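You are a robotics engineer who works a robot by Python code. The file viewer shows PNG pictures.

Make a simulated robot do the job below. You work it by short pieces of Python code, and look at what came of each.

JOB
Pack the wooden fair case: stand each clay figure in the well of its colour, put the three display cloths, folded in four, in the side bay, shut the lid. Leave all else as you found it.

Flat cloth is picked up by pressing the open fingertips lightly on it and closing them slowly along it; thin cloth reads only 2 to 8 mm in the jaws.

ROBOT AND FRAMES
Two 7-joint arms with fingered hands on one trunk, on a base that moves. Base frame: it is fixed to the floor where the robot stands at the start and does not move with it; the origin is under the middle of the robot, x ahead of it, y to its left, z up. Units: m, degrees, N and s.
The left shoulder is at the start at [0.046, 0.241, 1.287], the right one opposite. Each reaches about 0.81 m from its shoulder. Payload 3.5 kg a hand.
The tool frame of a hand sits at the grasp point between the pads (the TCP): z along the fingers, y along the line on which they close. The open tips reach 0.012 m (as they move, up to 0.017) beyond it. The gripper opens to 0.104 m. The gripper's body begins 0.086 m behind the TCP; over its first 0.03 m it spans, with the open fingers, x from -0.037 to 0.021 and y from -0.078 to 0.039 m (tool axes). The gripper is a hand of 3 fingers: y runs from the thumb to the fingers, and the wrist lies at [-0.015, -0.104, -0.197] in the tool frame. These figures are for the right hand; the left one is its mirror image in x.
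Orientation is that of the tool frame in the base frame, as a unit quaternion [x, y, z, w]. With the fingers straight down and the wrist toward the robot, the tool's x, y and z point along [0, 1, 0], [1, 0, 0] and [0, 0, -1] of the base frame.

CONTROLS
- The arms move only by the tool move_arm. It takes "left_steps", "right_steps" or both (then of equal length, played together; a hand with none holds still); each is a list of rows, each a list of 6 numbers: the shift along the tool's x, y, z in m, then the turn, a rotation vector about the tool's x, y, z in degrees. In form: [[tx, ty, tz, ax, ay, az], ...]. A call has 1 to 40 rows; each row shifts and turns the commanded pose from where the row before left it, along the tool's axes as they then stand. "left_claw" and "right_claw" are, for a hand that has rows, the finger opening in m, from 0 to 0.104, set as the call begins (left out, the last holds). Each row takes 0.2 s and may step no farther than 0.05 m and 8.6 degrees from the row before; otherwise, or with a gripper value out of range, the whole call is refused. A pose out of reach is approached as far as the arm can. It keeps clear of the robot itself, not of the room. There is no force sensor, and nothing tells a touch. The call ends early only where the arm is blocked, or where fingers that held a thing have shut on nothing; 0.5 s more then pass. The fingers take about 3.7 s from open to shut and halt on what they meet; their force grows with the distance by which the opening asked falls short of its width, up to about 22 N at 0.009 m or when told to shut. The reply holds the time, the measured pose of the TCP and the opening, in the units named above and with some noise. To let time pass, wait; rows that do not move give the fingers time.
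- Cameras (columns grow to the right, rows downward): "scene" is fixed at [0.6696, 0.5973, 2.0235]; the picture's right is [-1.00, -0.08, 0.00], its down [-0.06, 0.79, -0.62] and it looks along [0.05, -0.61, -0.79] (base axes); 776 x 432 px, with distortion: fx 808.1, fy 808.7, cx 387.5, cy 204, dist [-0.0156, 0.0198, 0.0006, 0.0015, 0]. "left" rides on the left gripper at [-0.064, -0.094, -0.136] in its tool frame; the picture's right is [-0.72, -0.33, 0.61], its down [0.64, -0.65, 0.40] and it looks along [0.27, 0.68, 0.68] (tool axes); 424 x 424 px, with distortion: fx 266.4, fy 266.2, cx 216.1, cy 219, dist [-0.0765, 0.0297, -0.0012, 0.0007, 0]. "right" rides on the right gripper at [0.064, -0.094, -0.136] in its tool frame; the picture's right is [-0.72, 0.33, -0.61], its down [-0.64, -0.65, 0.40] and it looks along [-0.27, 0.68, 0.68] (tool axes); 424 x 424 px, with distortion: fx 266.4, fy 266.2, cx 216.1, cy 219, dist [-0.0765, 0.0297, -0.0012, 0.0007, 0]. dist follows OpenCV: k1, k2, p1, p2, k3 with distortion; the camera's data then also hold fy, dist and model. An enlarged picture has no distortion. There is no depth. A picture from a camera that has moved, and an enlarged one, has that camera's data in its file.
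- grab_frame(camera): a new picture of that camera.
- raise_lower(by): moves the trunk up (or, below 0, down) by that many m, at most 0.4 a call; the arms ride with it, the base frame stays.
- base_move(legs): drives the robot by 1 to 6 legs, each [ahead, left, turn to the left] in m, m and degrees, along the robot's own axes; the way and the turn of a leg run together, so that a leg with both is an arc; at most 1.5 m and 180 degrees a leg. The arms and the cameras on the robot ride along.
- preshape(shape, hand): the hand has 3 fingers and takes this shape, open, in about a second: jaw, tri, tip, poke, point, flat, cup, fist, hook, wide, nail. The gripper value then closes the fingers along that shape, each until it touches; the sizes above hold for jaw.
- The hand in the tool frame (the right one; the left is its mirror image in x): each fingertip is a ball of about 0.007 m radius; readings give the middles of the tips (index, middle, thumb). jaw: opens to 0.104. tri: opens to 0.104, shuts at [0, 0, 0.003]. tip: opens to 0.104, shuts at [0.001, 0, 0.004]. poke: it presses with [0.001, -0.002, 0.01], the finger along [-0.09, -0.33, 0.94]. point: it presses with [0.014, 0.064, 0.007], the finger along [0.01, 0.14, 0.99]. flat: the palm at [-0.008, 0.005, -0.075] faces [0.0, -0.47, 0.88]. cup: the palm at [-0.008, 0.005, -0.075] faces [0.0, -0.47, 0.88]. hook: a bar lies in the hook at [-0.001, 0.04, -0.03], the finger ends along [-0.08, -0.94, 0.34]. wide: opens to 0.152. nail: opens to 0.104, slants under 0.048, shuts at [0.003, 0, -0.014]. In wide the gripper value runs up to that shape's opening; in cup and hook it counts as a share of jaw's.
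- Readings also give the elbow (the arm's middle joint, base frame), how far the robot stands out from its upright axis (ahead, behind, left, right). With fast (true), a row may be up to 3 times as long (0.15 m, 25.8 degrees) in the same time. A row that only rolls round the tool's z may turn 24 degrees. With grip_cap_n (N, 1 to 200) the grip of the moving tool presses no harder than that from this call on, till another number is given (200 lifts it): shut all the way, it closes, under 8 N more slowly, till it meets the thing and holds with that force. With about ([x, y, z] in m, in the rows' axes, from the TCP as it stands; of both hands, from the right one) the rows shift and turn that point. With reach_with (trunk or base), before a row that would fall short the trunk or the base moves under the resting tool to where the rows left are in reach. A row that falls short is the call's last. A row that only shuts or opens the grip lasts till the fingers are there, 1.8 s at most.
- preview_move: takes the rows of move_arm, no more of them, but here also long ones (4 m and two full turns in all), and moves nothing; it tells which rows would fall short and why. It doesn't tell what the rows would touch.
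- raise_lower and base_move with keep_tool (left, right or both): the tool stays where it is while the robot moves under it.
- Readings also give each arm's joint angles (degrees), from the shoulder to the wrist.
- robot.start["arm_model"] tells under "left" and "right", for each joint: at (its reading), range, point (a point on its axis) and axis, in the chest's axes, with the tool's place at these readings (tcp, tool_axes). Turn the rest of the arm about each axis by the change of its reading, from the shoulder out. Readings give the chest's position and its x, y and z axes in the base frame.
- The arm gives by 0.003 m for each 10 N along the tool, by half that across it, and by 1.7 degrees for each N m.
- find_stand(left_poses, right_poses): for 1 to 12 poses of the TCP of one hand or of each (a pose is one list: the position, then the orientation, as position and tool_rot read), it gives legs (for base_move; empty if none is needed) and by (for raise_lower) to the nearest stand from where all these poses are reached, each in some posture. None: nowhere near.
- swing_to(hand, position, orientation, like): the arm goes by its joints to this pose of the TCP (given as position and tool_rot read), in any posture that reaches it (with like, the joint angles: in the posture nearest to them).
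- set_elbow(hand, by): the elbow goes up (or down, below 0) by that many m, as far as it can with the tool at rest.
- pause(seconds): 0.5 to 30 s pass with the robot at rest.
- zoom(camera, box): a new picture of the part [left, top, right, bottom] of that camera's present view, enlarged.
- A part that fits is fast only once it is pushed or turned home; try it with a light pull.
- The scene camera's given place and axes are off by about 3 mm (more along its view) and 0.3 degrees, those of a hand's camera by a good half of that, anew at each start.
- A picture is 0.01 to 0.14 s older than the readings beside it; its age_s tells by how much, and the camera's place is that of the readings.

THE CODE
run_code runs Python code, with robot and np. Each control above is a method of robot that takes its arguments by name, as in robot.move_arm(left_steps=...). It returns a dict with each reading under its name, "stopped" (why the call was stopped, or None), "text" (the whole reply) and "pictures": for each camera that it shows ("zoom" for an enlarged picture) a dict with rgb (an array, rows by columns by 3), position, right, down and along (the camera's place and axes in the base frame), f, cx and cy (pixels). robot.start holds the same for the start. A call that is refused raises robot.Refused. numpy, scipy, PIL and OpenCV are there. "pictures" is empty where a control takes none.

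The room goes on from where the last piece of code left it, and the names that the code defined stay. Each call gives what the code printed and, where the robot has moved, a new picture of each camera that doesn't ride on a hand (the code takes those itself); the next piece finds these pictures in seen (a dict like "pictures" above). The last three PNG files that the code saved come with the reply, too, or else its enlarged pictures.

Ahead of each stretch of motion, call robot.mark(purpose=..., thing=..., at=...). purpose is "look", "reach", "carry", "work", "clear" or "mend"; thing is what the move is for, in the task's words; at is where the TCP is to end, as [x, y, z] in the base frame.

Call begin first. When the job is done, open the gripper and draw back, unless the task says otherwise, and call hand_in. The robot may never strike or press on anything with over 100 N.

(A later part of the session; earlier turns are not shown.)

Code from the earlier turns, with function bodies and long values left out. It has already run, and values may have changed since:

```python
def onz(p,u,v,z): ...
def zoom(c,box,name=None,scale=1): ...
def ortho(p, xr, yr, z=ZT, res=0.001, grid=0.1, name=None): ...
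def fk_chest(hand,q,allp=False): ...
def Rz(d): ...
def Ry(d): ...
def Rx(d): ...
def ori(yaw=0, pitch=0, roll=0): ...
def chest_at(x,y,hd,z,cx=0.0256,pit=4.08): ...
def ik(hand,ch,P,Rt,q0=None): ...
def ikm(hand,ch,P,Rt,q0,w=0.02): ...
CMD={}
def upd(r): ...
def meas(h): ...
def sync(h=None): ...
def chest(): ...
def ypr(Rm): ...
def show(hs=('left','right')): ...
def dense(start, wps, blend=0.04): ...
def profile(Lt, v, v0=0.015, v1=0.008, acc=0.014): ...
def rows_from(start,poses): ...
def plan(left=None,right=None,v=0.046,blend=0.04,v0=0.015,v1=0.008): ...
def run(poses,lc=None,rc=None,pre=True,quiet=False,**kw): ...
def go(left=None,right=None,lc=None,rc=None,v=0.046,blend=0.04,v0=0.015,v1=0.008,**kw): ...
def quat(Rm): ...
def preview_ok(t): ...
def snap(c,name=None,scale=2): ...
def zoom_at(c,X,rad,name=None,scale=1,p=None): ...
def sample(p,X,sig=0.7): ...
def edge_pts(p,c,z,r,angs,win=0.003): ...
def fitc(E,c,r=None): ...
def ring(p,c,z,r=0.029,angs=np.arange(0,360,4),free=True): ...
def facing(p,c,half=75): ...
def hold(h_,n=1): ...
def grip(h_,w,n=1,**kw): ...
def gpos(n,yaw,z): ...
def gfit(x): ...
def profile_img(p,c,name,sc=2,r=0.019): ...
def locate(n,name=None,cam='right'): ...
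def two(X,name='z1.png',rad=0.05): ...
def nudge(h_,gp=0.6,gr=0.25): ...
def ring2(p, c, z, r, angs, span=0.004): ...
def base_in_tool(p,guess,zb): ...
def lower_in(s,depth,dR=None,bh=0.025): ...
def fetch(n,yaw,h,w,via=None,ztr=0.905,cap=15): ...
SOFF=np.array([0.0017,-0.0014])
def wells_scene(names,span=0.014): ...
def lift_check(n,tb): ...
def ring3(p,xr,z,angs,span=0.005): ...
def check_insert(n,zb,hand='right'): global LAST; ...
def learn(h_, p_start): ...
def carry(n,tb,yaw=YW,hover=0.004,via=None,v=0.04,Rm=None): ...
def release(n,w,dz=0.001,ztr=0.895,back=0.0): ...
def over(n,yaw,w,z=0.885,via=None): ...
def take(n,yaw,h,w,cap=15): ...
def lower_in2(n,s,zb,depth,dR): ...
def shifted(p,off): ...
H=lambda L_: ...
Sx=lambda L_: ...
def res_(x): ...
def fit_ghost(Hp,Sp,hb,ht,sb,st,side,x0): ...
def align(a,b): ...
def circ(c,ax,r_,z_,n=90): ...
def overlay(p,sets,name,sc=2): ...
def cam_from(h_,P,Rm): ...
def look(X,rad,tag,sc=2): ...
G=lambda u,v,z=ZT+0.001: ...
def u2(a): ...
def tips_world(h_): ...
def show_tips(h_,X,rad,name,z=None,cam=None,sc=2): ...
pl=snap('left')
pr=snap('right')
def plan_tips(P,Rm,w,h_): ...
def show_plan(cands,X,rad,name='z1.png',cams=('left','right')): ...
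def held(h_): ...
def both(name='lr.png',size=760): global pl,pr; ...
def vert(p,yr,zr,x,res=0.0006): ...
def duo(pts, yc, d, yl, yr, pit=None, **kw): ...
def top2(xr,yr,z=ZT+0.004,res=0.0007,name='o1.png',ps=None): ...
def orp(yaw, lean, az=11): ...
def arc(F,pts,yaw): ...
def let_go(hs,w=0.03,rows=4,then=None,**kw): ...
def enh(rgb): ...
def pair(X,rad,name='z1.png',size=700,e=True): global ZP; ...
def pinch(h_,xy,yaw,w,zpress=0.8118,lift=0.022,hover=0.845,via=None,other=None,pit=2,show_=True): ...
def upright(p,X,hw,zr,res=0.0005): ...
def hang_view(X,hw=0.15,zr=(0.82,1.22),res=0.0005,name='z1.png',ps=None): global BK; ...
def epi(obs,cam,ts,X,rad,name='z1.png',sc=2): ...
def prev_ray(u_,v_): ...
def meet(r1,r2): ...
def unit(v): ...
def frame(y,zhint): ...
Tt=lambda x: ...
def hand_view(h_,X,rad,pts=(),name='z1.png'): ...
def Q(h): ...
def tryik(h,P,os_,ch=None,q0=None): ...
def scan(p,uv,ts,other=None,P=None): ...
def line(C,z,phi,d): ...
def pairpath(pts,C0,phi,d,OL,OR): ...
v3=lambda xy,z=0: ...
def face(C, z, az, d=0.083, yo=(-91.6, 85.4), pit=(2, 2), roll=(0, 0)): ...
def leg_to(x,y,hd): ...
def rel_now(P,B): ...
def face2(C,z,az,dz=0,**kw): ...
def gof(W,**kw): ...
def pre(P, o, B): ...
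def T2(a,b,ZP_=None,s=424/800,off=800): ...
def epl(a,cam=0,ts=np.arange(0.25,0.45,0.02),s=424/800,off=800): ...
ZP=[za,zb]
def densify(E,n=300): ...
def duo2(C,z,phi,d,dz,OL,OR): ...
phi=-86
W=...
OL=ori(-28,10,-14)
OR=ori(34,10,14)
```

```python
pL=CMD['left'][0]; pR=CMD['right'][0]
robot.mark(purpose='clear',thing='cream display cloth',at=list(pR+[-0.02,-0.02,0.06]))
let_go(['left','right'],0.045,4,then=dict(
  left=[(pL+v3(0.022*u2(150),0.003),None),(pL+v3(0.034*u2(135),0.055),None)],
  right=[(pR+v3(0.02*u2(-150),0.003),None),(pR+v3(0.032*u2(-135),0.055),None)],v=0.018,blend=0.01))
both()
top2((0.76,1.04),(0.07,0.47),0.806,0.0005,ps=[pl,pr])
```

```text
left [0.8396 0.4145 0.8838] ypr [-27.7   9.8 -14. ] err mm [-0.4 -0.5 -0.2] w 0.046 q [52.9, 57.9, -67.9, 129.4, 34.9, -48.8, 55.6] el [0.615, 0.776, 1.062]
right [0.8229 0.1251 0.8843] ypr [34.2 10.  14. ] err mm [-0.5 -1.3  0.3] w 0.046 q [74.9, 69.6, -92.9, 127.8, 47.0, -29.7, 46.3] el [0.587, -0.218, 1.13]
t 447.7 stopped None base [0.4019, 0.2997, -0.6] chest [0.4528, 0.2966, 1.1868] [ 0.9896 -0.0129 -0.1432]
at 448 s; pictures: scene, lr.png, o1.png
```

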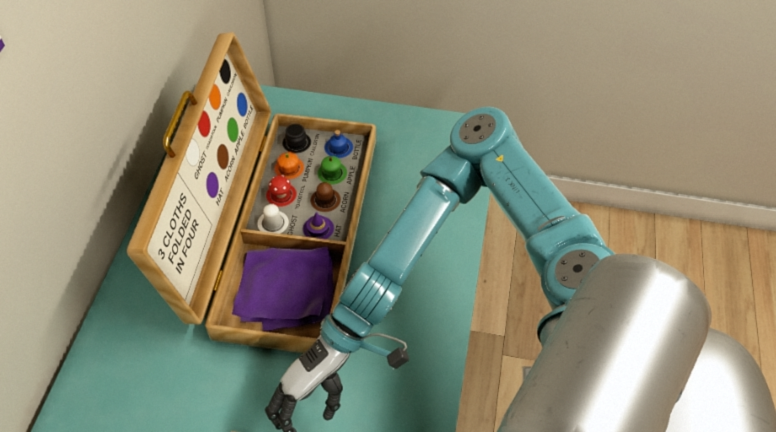

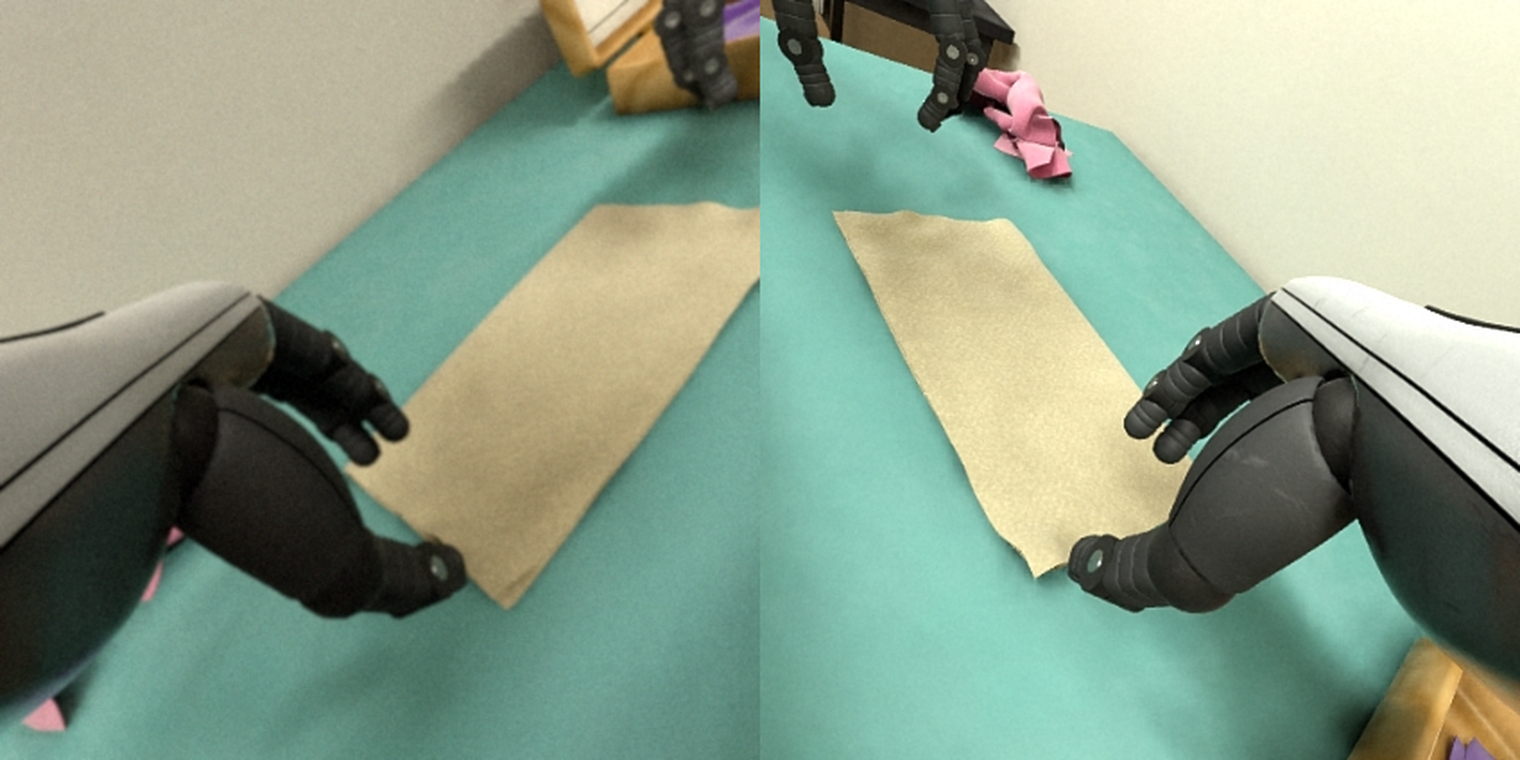

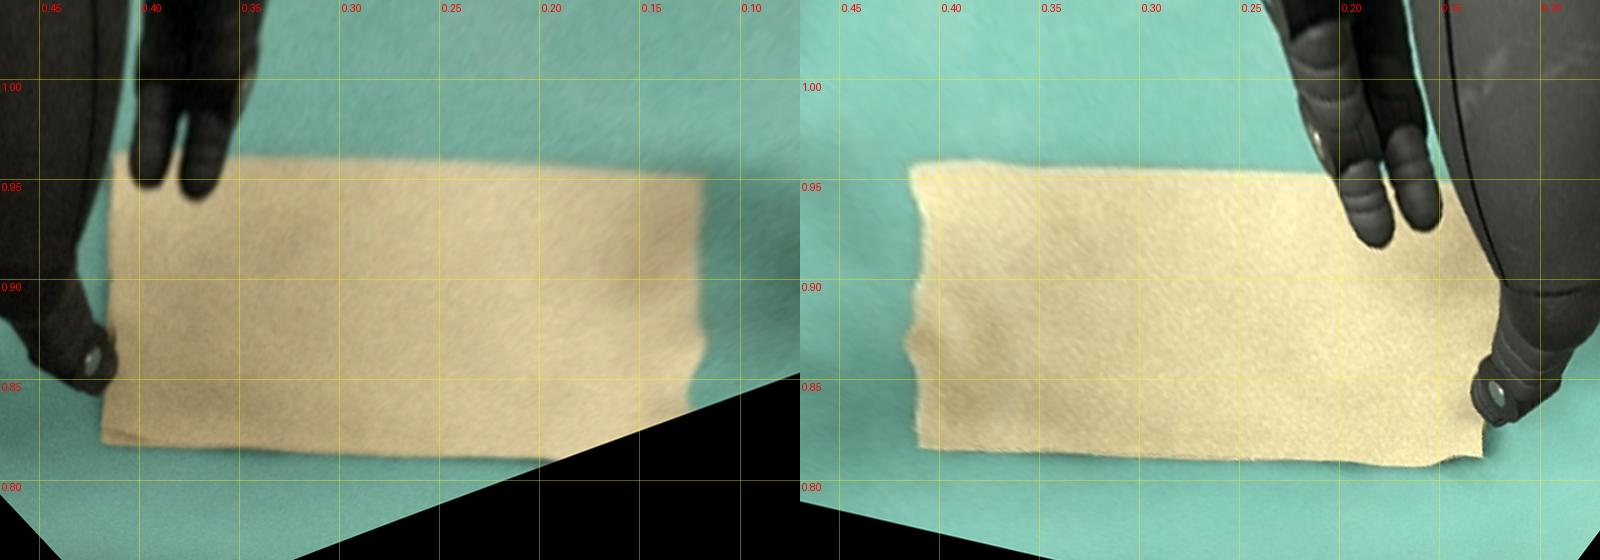

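```python
pz=shifted(zoom('scene',[205,235,355,345],'z2.png',2),SOFF)
ortho(pz,(0.80,1.03),(-0.26,-0.02),z=0.808,res=0.00025,grid=0.02,name='o1.png');
```

```text
at 448 s; pictures: z2.png, o1.png
```

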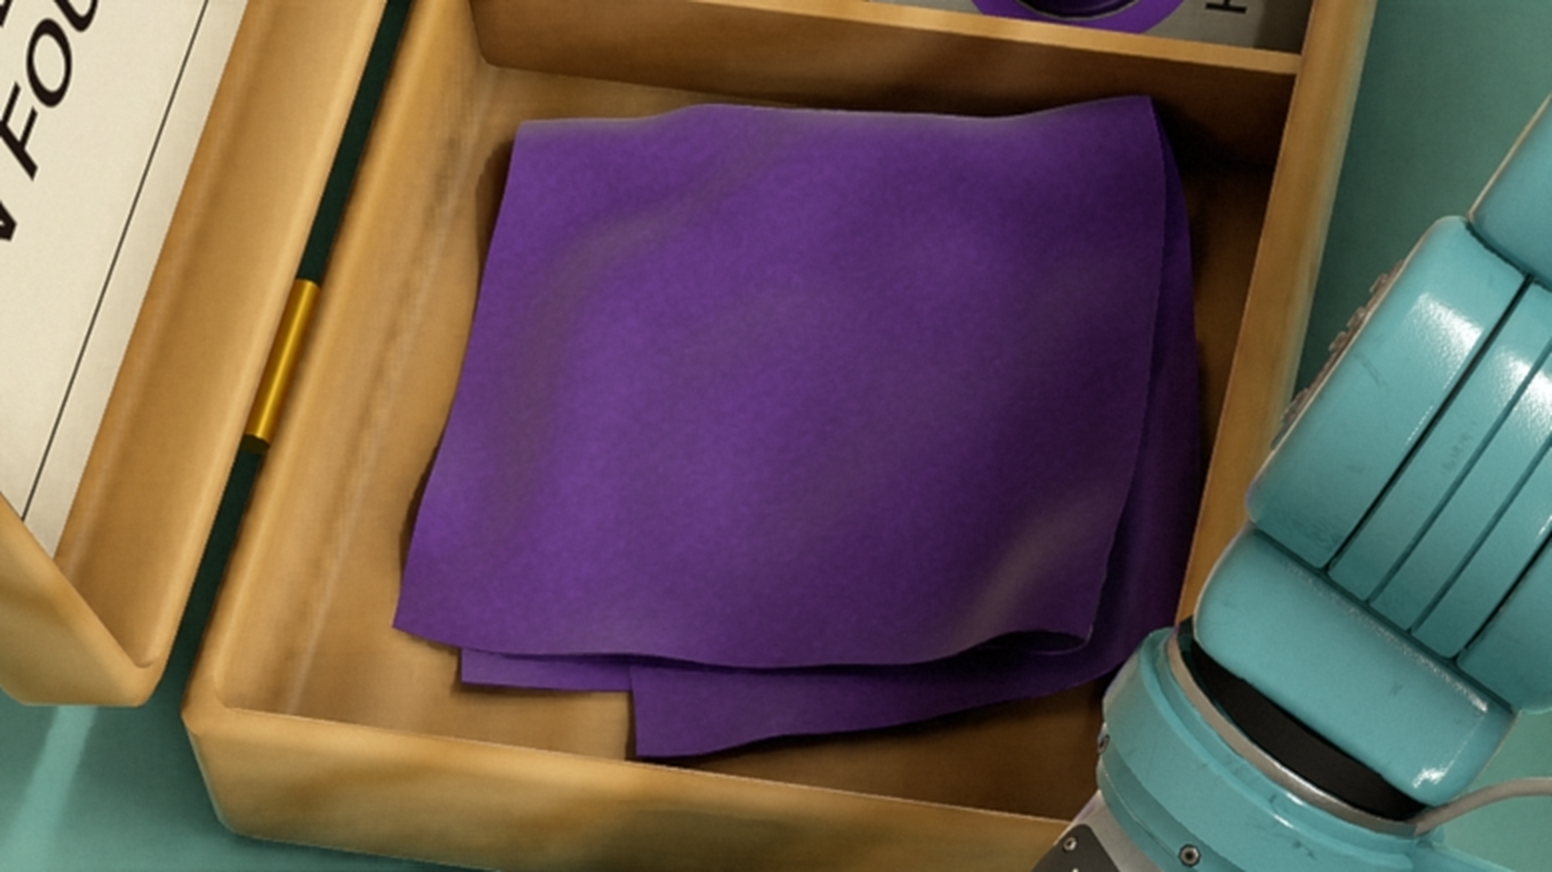

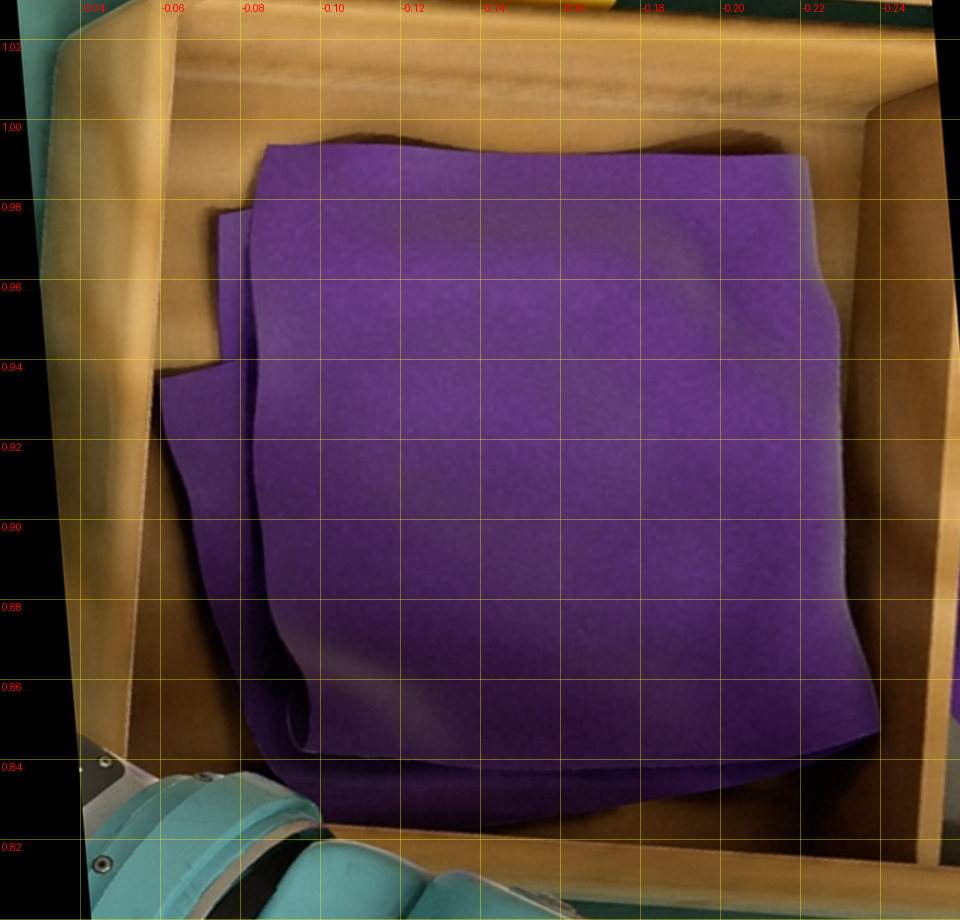

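```python
PA=np.array([0.926,0.262]); PB=np.array([0.836,0.278])
OA=ori(-92.5,2); OB=ori(87.5,2)
tryik('left',np.r_[PA,0.812],[OA]); tryik('right',np.r_[PB,0.812],[OB])
robot.mark(purpose='reach',thing='cream display cloth',at=list(np.r_[PA,0.812]))
go(left=[([0.91,0.35,0.885],ori(-65,5,-5)),(np.r_[PA,0.85],OA)],
   right=[([0.822,0.2,0.885],ori(62,5,6)),(np.r_[PB,0.85],OB)],lc=0.056,rc=0.056,v=0.04,v1=0.012,quiet=True)
nudge('left',0.8,0.1); nudge('right',0.8,0.1)
both()
top2((0.76,1.04),(0.07,0.47),0.806,0.0005,ps=[pl,pr])
```

```text
l [0.926 0.262 0.812] [-92.5   2.    0. ] [ 67.  10. -68.  61.  87. -62. -54.] e 0.0 m 33 el [0.74 0.56 1.04]
r [0.836 0.278 0.812] [87.5  2.   0. ] [ 73.  30. -91.  96.  85. -44. -29.] e 0.0 m 48 el [ 0.72 -0.07  1.07]
at 451 s; pictures: scene, lr.png, o1.png
```

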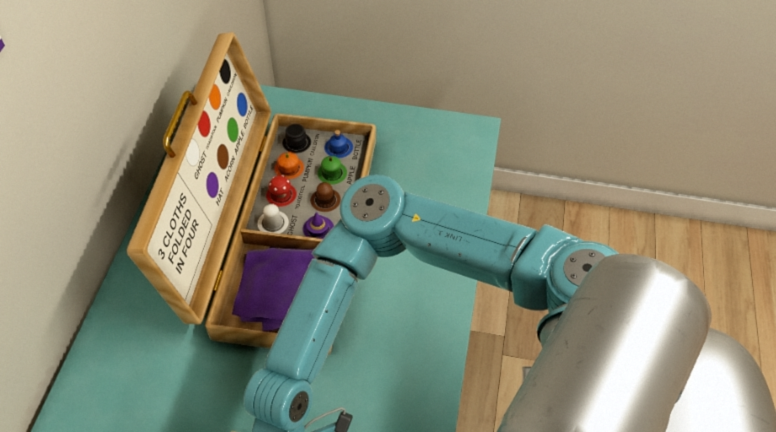

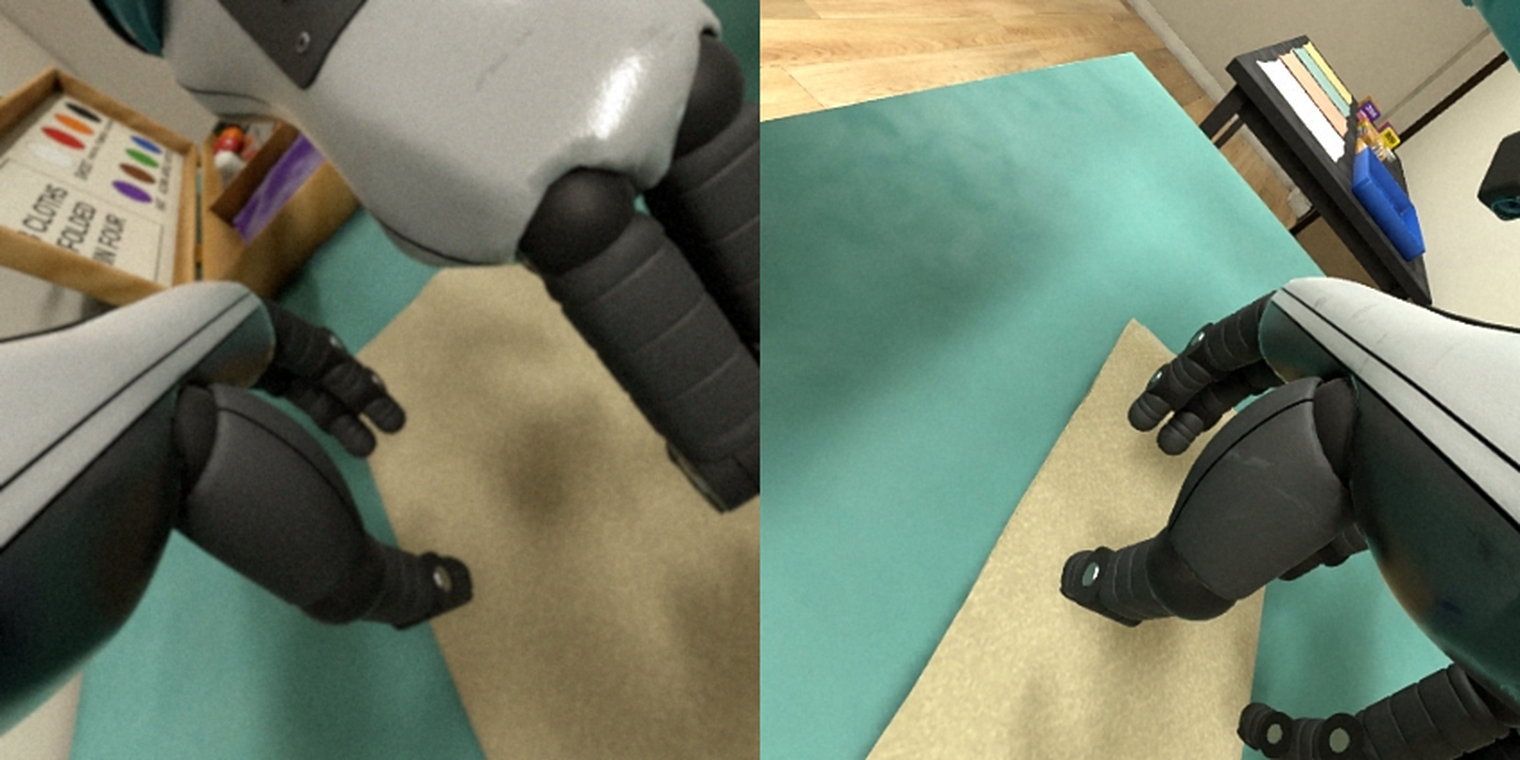

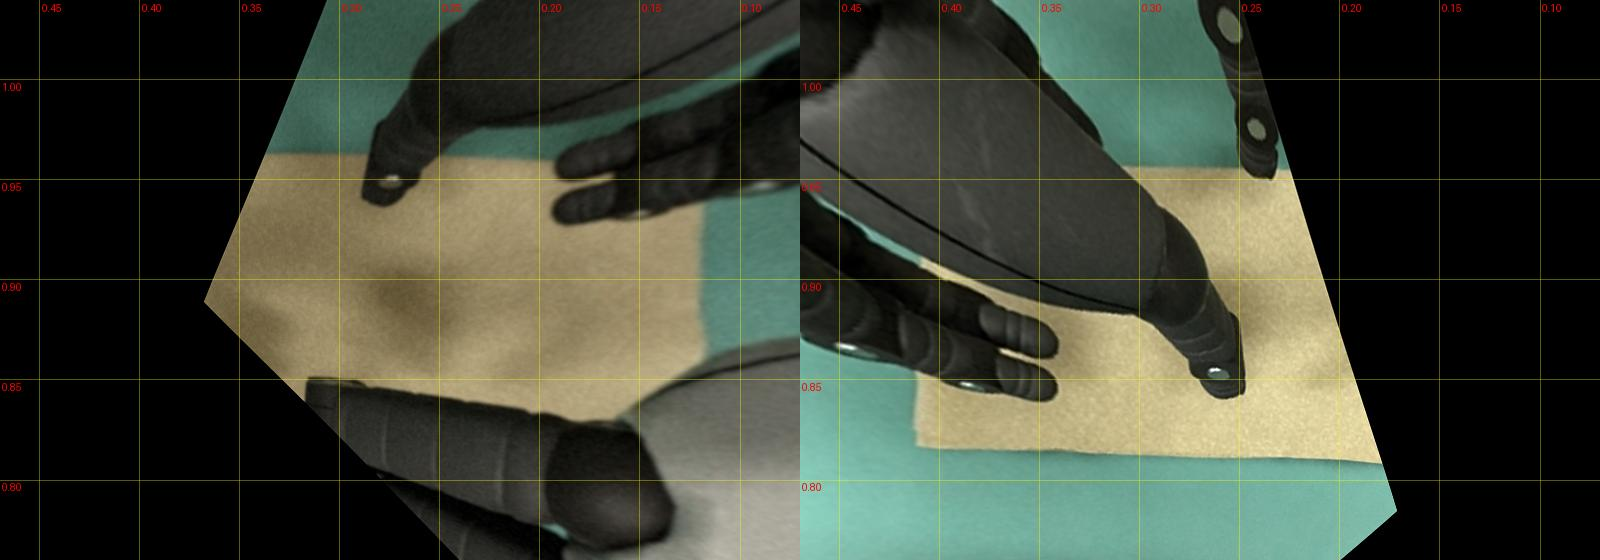

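```python
import inspect
print(PA,OA,PB,OB)
both()
```

```text
[0.926 0.262] [[ 0.999  -0.0436 -0.0015]
 [-0.0436 -0.9984 -0.0349]
 [ 0.      0.0349 -0.9994]] [0.836 0.278] [[-0.999   0.0436  0.0015]
 [ 0.0436  0.9984  0.0349]
 [ 0.      0.0349 -0.9994]]
at 451 s; pictures: lr.png
```

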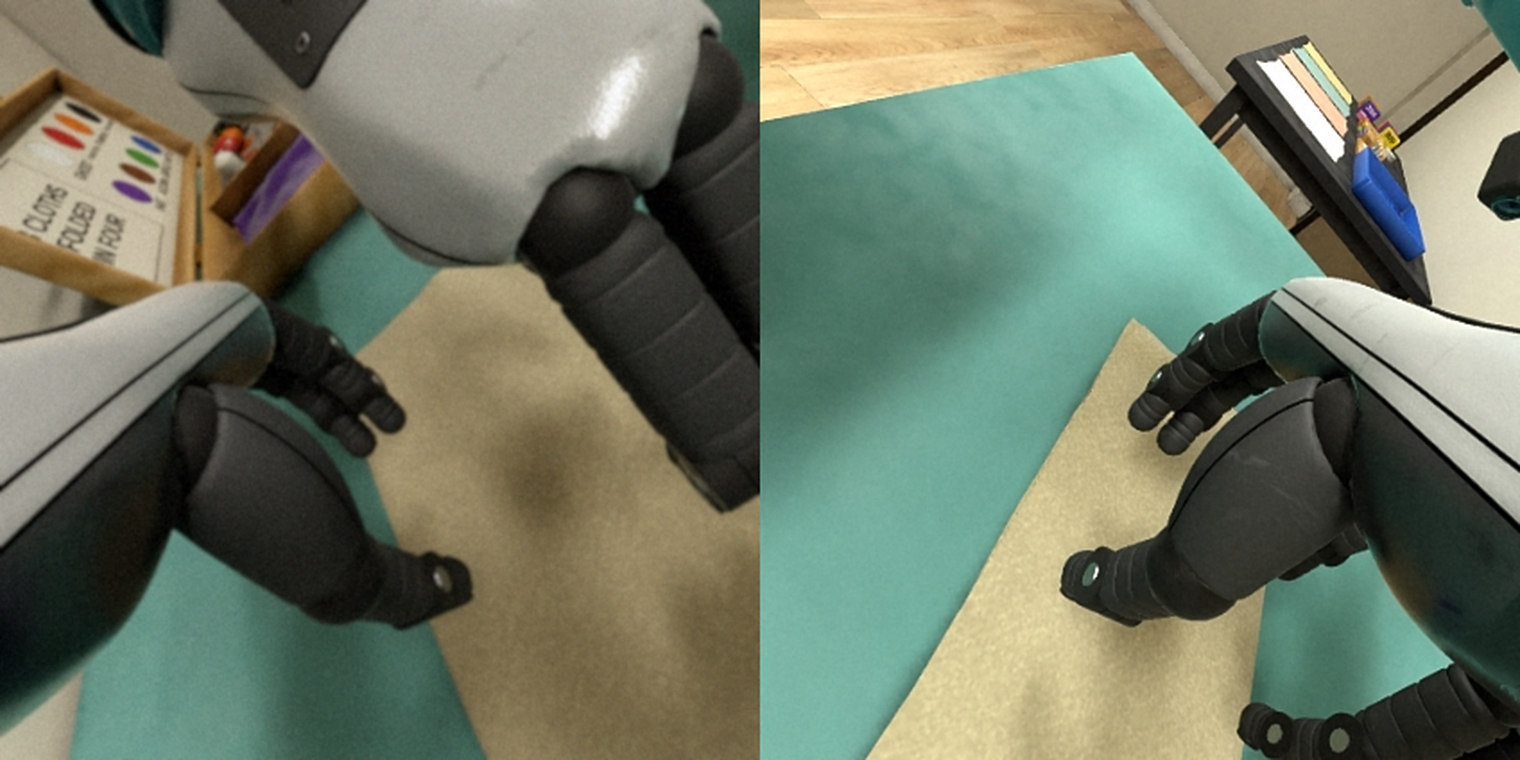

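```python
robot.mark(purpose='reach',thing='cream display cloth',at=[0.926,0.262,0.8122])
r=go(left=[(np.r_[PA,0.8122],OA)],right=[(np.r_[PB,0.8122],OB)],v=0.014,v1=0.004)
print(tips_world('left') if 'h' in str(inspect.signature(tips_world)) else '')
r=run(dict(left=hold('left'),right=hold('right')),lc=0,rc=0,pre=False,grip_cap_n=22)
print(held('left'),held('right'))
both()
```

```text
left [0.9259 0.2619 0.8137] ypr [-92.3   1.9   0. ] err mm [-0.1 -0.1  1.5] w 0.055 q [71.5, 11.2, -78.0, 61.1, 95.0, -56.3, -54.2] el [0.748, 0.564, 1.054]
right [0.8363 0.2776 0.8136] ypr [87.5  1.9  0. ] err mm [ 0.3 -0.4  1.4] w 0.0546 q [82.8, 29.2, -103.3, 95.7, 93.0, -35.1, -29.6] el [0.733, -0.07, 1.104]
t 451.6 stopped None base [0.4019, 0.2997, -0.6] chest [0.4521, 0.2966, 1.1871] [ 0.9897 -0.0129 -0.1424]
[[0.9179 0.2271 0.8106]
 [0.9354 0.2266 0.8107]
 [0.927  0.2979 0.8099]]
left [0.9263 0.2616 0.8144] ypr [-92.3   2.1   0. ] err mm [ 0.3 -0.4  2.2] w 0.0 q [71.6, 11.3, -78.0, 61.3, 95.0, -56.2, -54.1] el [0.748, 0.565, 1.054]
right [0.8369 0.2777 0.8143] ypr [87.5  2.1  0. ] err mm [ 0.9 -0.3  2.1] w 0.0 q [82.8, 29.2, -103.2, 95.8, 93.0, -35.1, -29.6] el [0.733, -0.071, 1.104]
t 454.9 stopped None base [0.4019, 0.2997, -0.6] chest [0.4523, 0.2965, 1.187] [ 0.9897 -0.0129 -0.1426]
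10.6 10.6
at 455 s; pictures: scene, lr.png
```

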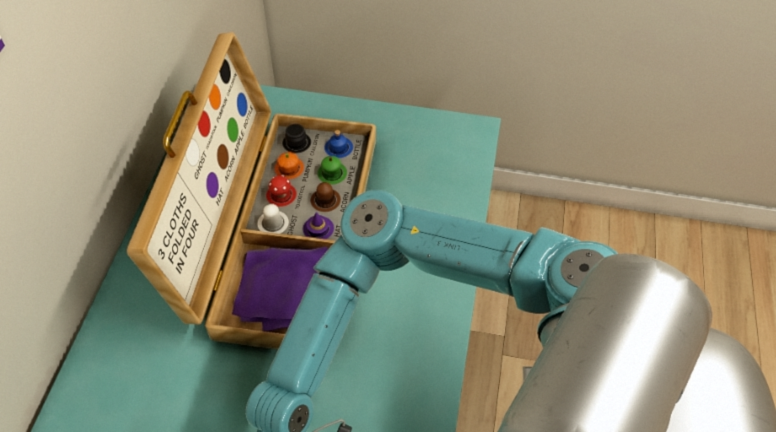

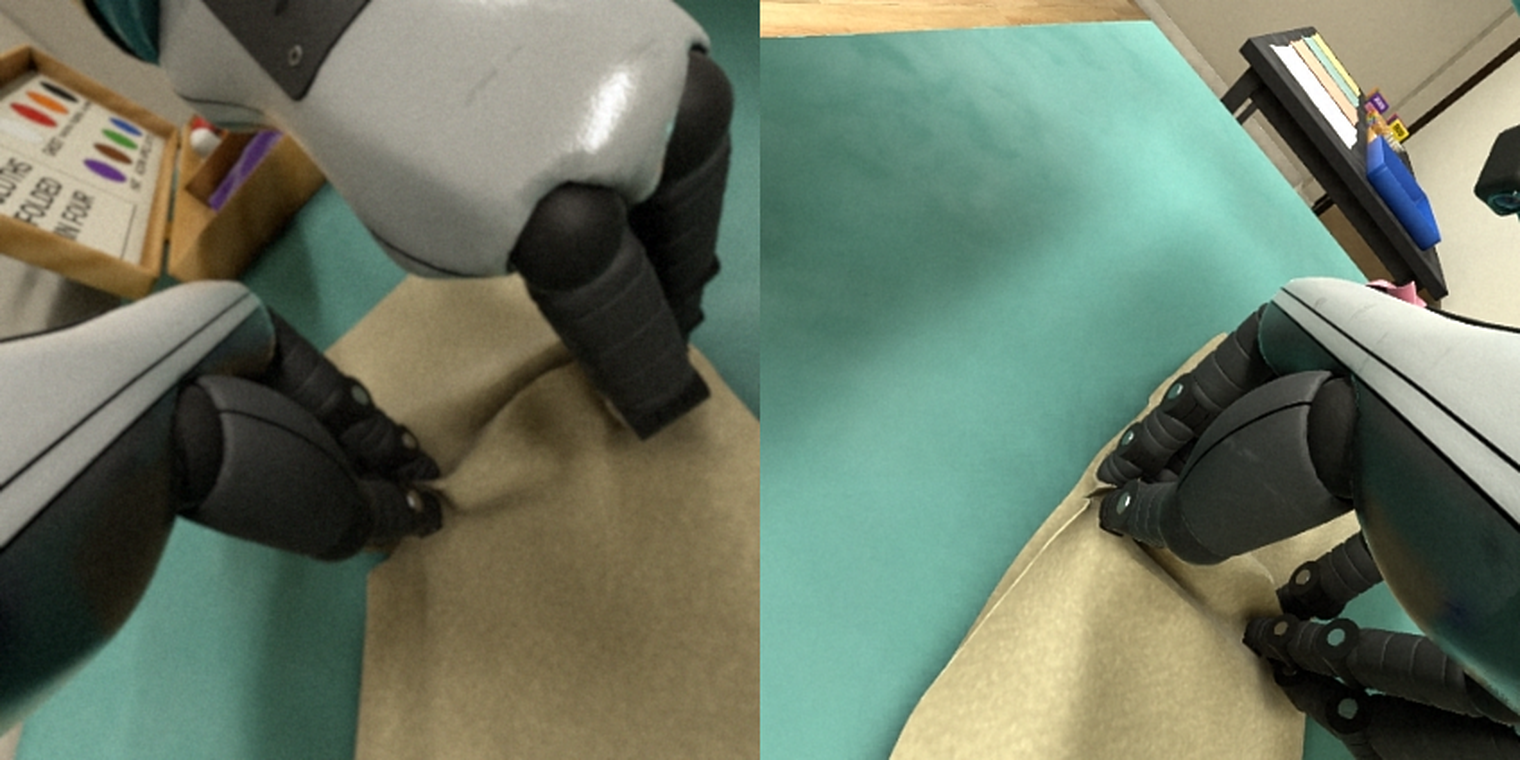

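```python
robot.mark(purpose='work',thing='cream display cloth',at=[0.926,0.266,0.85])
r=go(left=[(np.r_[PA+[-0.001,0.003],0.85],OA)],right=[(np.r_[PB+[0.001,-0.003],0.85],OB)],v=0.009,v0=0.005,v1=0.005)
print(held('left'),held('right'))
both()
```

```text
left [0.9246 0.2657 0.85  ] ypr [-92.3   1.9   0. ] err mm [-0.4  0.7  0. ] w 0.0 q [75.4, 14.2, -78.8, 67.4, 96.0, -57.8, -49.0] el [0.754, 0.58, 1.073]
right [0.8365 0.2744 0.8499] ypr [87.6  1.9  0.2] err mm [-0.5 -0.6 -0.1] w 0.0 q [87.4, 31.1, -102.6, 100.0, 94.7, -37.5, -27.0] el [0.734, -0.08, 1.126]
t 456.4 stopped None base [0.4019, 0.2997, -0.6] chest [0.4529, 0.2964, 1.1866] [ 0.9896 -0.0128 -0.1433]
11.3 7.4
at 456 s; pictures: scene, lr.png
```

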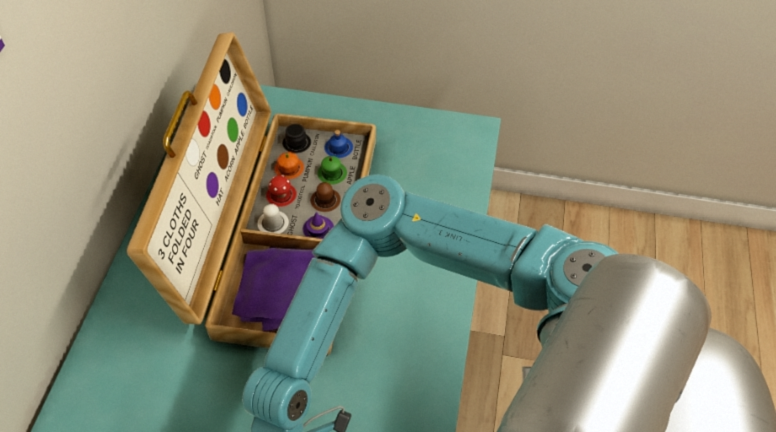

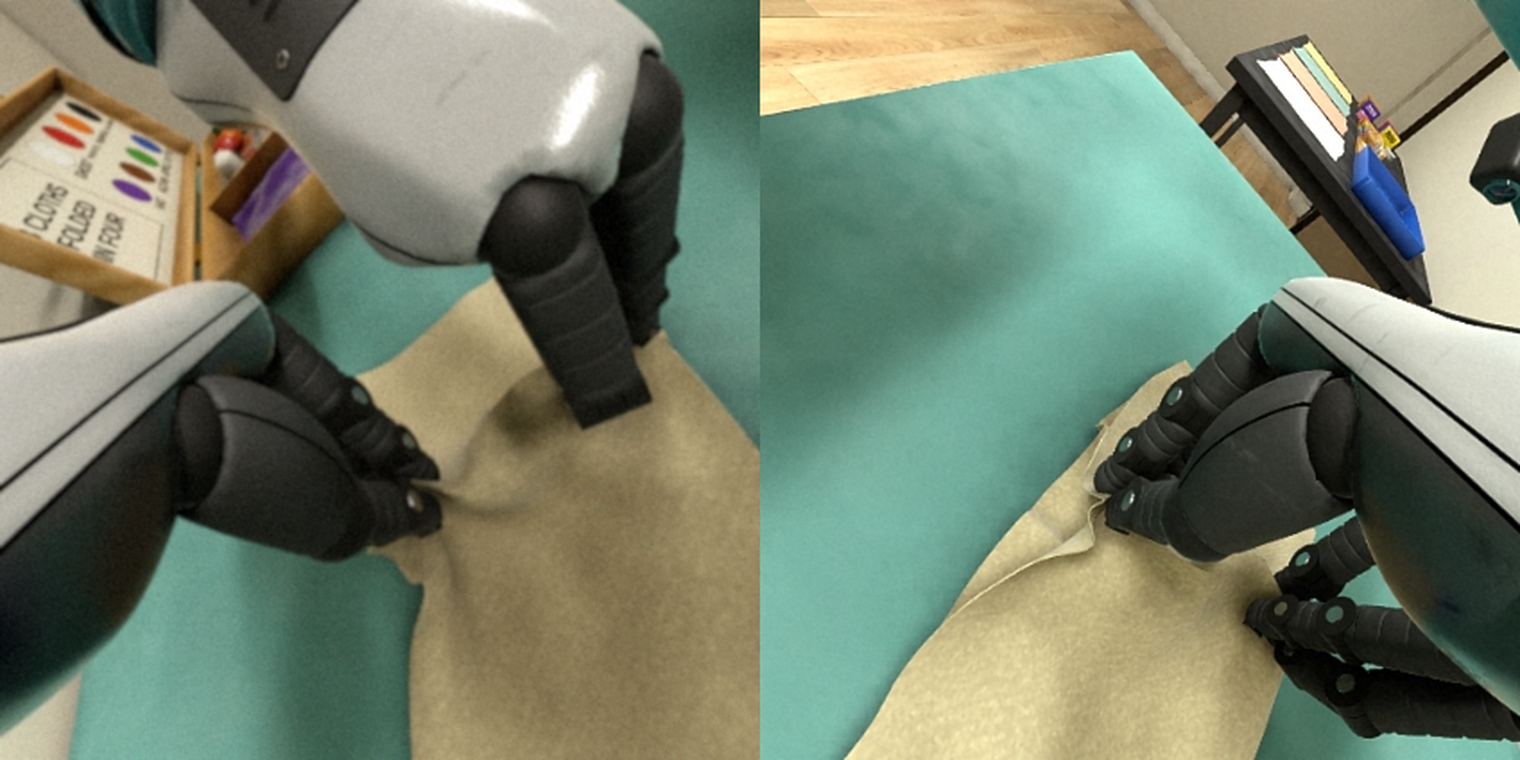

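```python
pair(np.array([0.83,0.275,0.825]),0.07)
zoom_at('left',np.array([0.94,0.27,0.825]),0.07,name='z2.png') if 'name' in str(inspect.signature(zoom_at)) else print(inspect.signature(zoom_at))
```

```text
at 456 s; pictures: z1.png, z2.png
```

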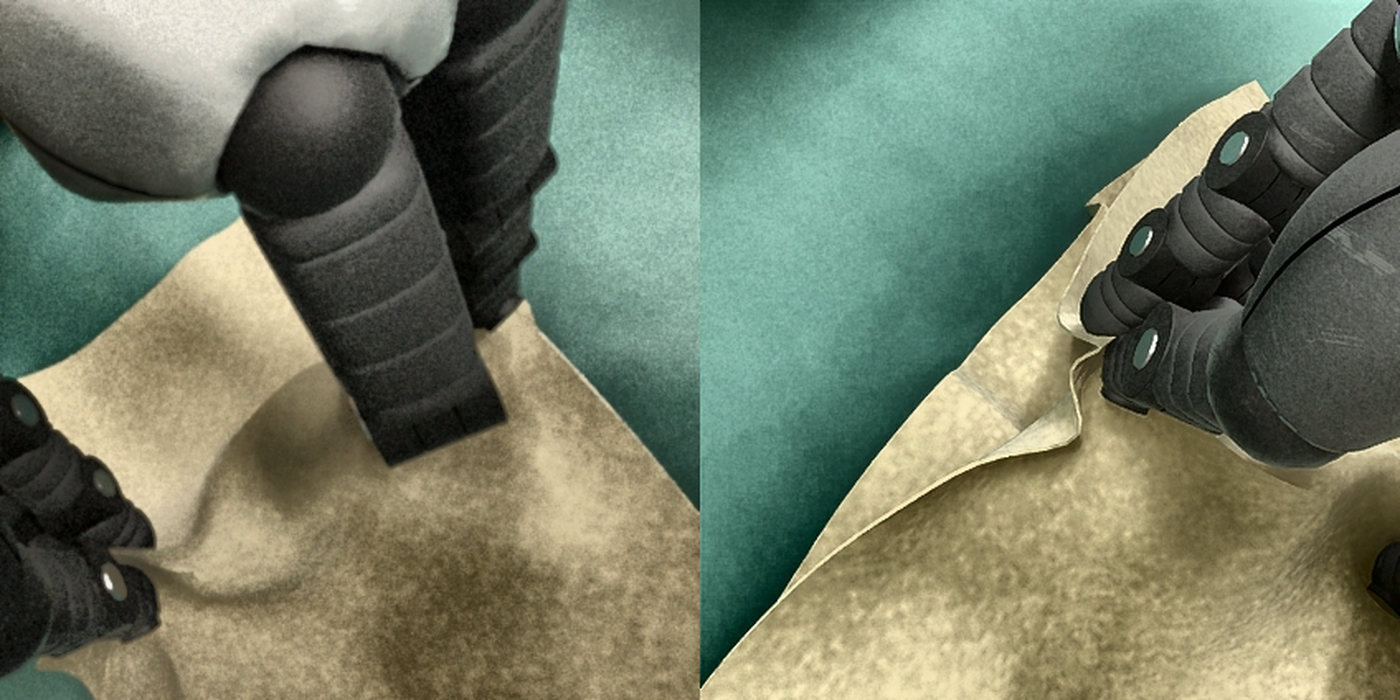

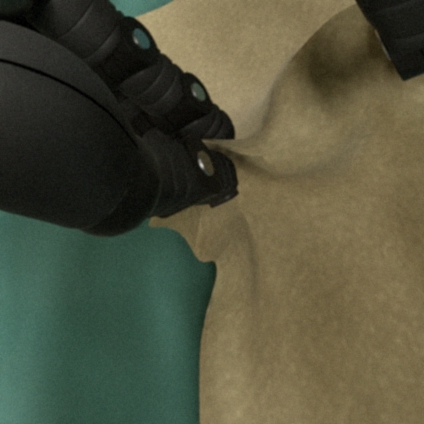

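```python
p=ZP[1]
k=p['rgb'].shape[0]/700
for nm,(u,v) in dict(e0=(700,688),e1=(790,590),e2=(880,470),crease=(955,372),e3=(1030,290),e4=(1095,220),kink=(1088,205),e5=(1145,158),topcorner=(1255,82)).items():
    print(nm,[np.round(onz(p,(u-700)*k,v*k,z),3).tolist() for z in (0.801,0.815,0.83)])
print(p['position'])
top2((0.76,1.0),(0.10,0.44))
```

```text
e0 [[0.808, 0.2, 0.801], [0.805, 0.199, 0.815], [0.801, 0.197, 0.83]]
e1 [[0.813, 0.218, 0.801], [0.809, 0.215, 0.815], [0.805, 0.212, 0.83]]
e2 [[0.816, 0.243, 0.801], [0.813, 0.238, 0.815], [0.809, 0.233, 0.83]]
crease [[0.82, 0.269, 0.801], [0.816, 0.262, 0.815], [0.812, 0.254, 0.83]]
e3 [[0.827, 0.297, 0.801], [0.823, 0.287, 0.815], [0.818, 0.278, 0.83]]
e4 [[0.835, 0.326, 0.801], [0.83, 0.314, 0.815], [0.824, 0.302, 0.83]]
kink [[0.831, 0.328, 0.801], [0.826, 0.317, 0.815], [0.821, 0.304, 0.83]]
e5 [[0.841, 0.355, 0.801], [0.835, 0.342, 0.815], [0.829, 0.327, 0.83]]
topcorner [[0.866, 0.417, 0.801], [0.859, 0.399, 0.815], [0.851, 0.379, 0.83]]
[0.7681 0.1787 0.9823]
at 456 s; pictures: o1.png
```

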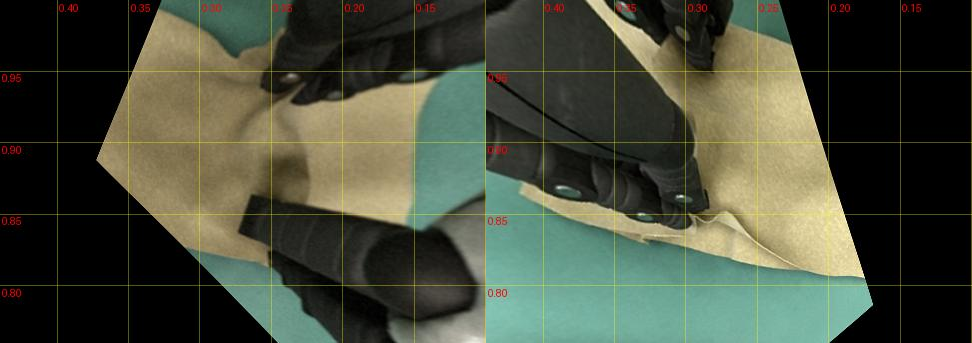

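```python
robot.mark(purpose='work',thing='cream display cloth',at=[0.925,0.267,0.885])
r=go(left=[(np.r_[0.925,0.267,0.885],OA)],right=[(np.r_[0.837,0.275,0.88],OB)],v=0.009,v0=0.005,v1=0.005)
print(held('left'),held('right'))
both()
pair(np.array([0.84,0.275,0.84]),0.09)
```

```text
left [0.925  0.2673 0.8849] ypr [-92.3   1.9   0. ] err mm [ 0.   0.3 -0.1] w 0.0 q [78.2, 15.5, -77.3, 70.8, 96.3, -60.6, -45.5] el [0.759, 0.587, 1.088]
right [0.8369 0.2743 0.8804] ypr [87.5  1.9  0.2] err mm [-0.1 -0.7  0.4] w 0.0 q [90.3, 32.2, -100.6, 102.5, 96.0, -40.3, -24.9] el [0.735, -0.085, 1.141]
t 457.9 stopped None base [0.4019, 0.2997, -0.6] chest [0.4529, 0.2965, 1.1866] [ 0.9896 -0.0129 -0.1434]
11.3 7.4
at 458 s; pictures: scene, lr.png, z1.png
```

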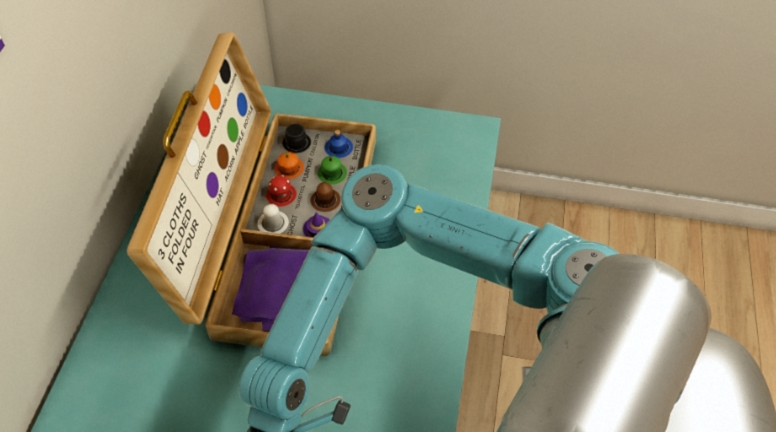

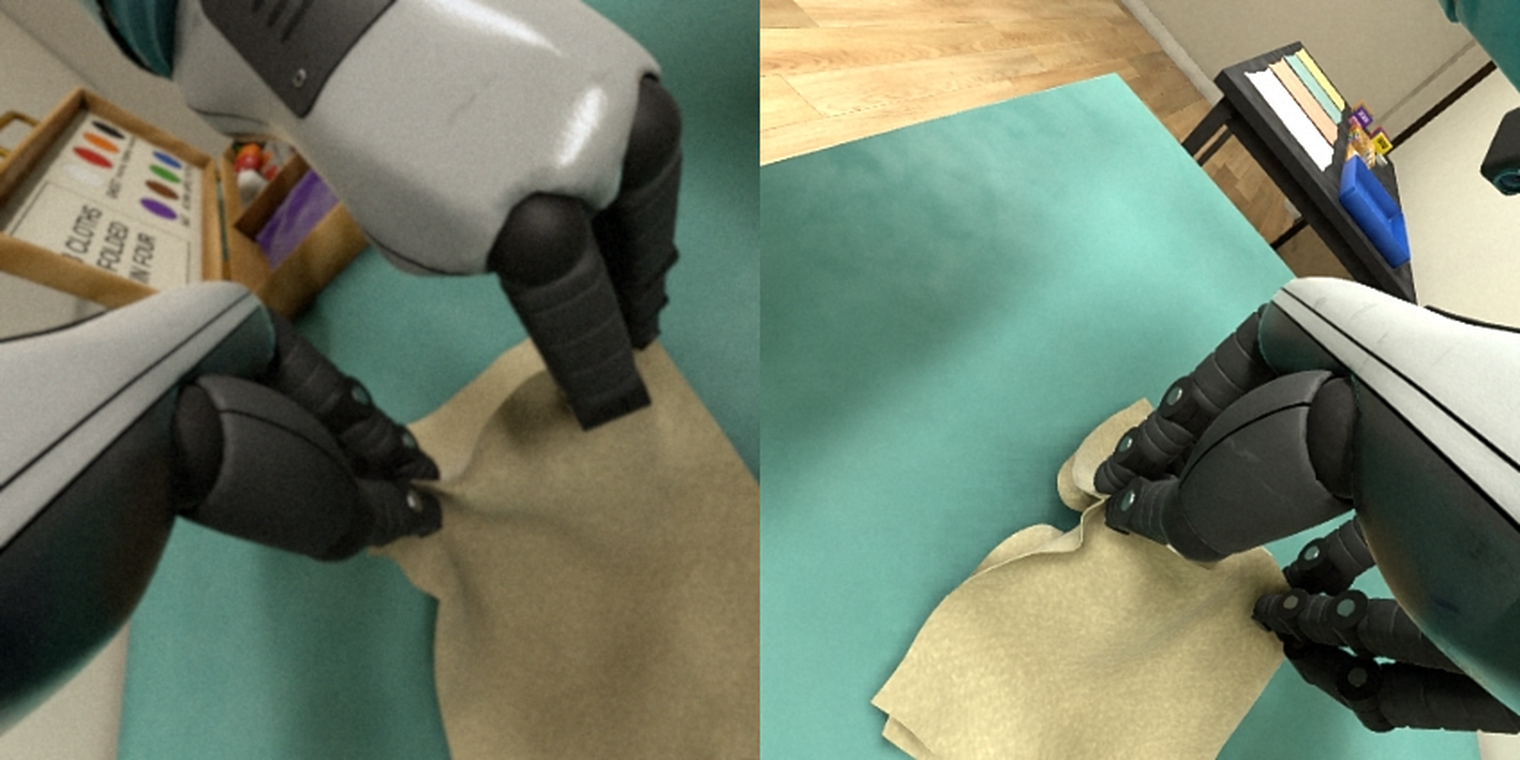

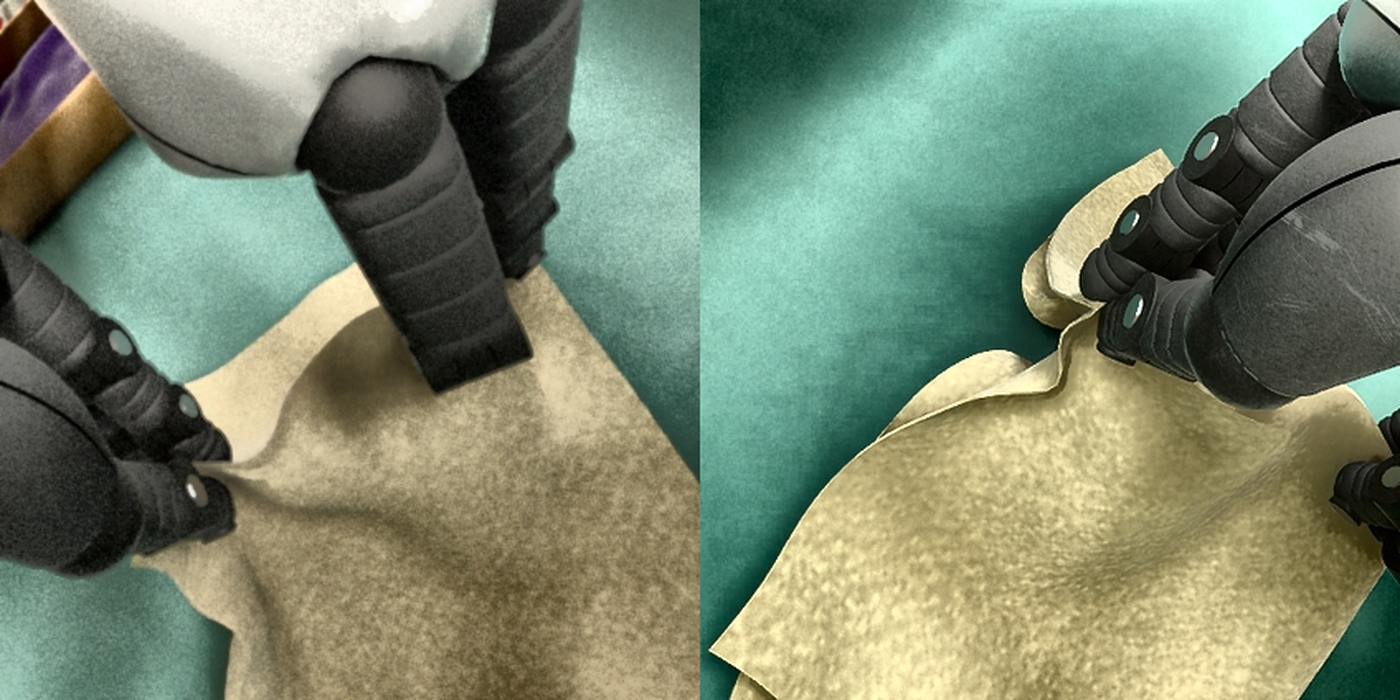

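```python
robot.mark(purpose='mend',thing='cream display cloth',at=[0.925,0.267,0.828])
r=go(left=[(np.r_[0.925,0.267,0.828],OA)],right=[(np.r_[0.841,0.275,0.828],OB)],v=0.016,v0=0.008,v1=0.006)
both()
```

```text
left [0.925  0.267  0.8275] ypr [-92.3   1.9  -0.1] err mm [ 0.   0.  -0.5] w 0.0 q [73.4, 13.3, -79.3, 64.5, 96.3, -56.3, -52.1] el [0.751, 0.575, 1.063]
right [0.8407 0.2749 0.8282] ypr [87.6  1.9  0.2] err mm [-0.3 -0.1  0.2] w 0.0 q [84.7, 29.9, -102.9, 96.6, 94.9, -36.3, -30.0] el [0.734, -0.074, 1.113]
t 459.4 stopped None base [0.4019, 0.2997, -0.6] chest [0.4529, 0.2965, 1.1867] [ 0.9896 -0.0129 -0.1433]
at 459 s; pictures: scene, lr.png
```

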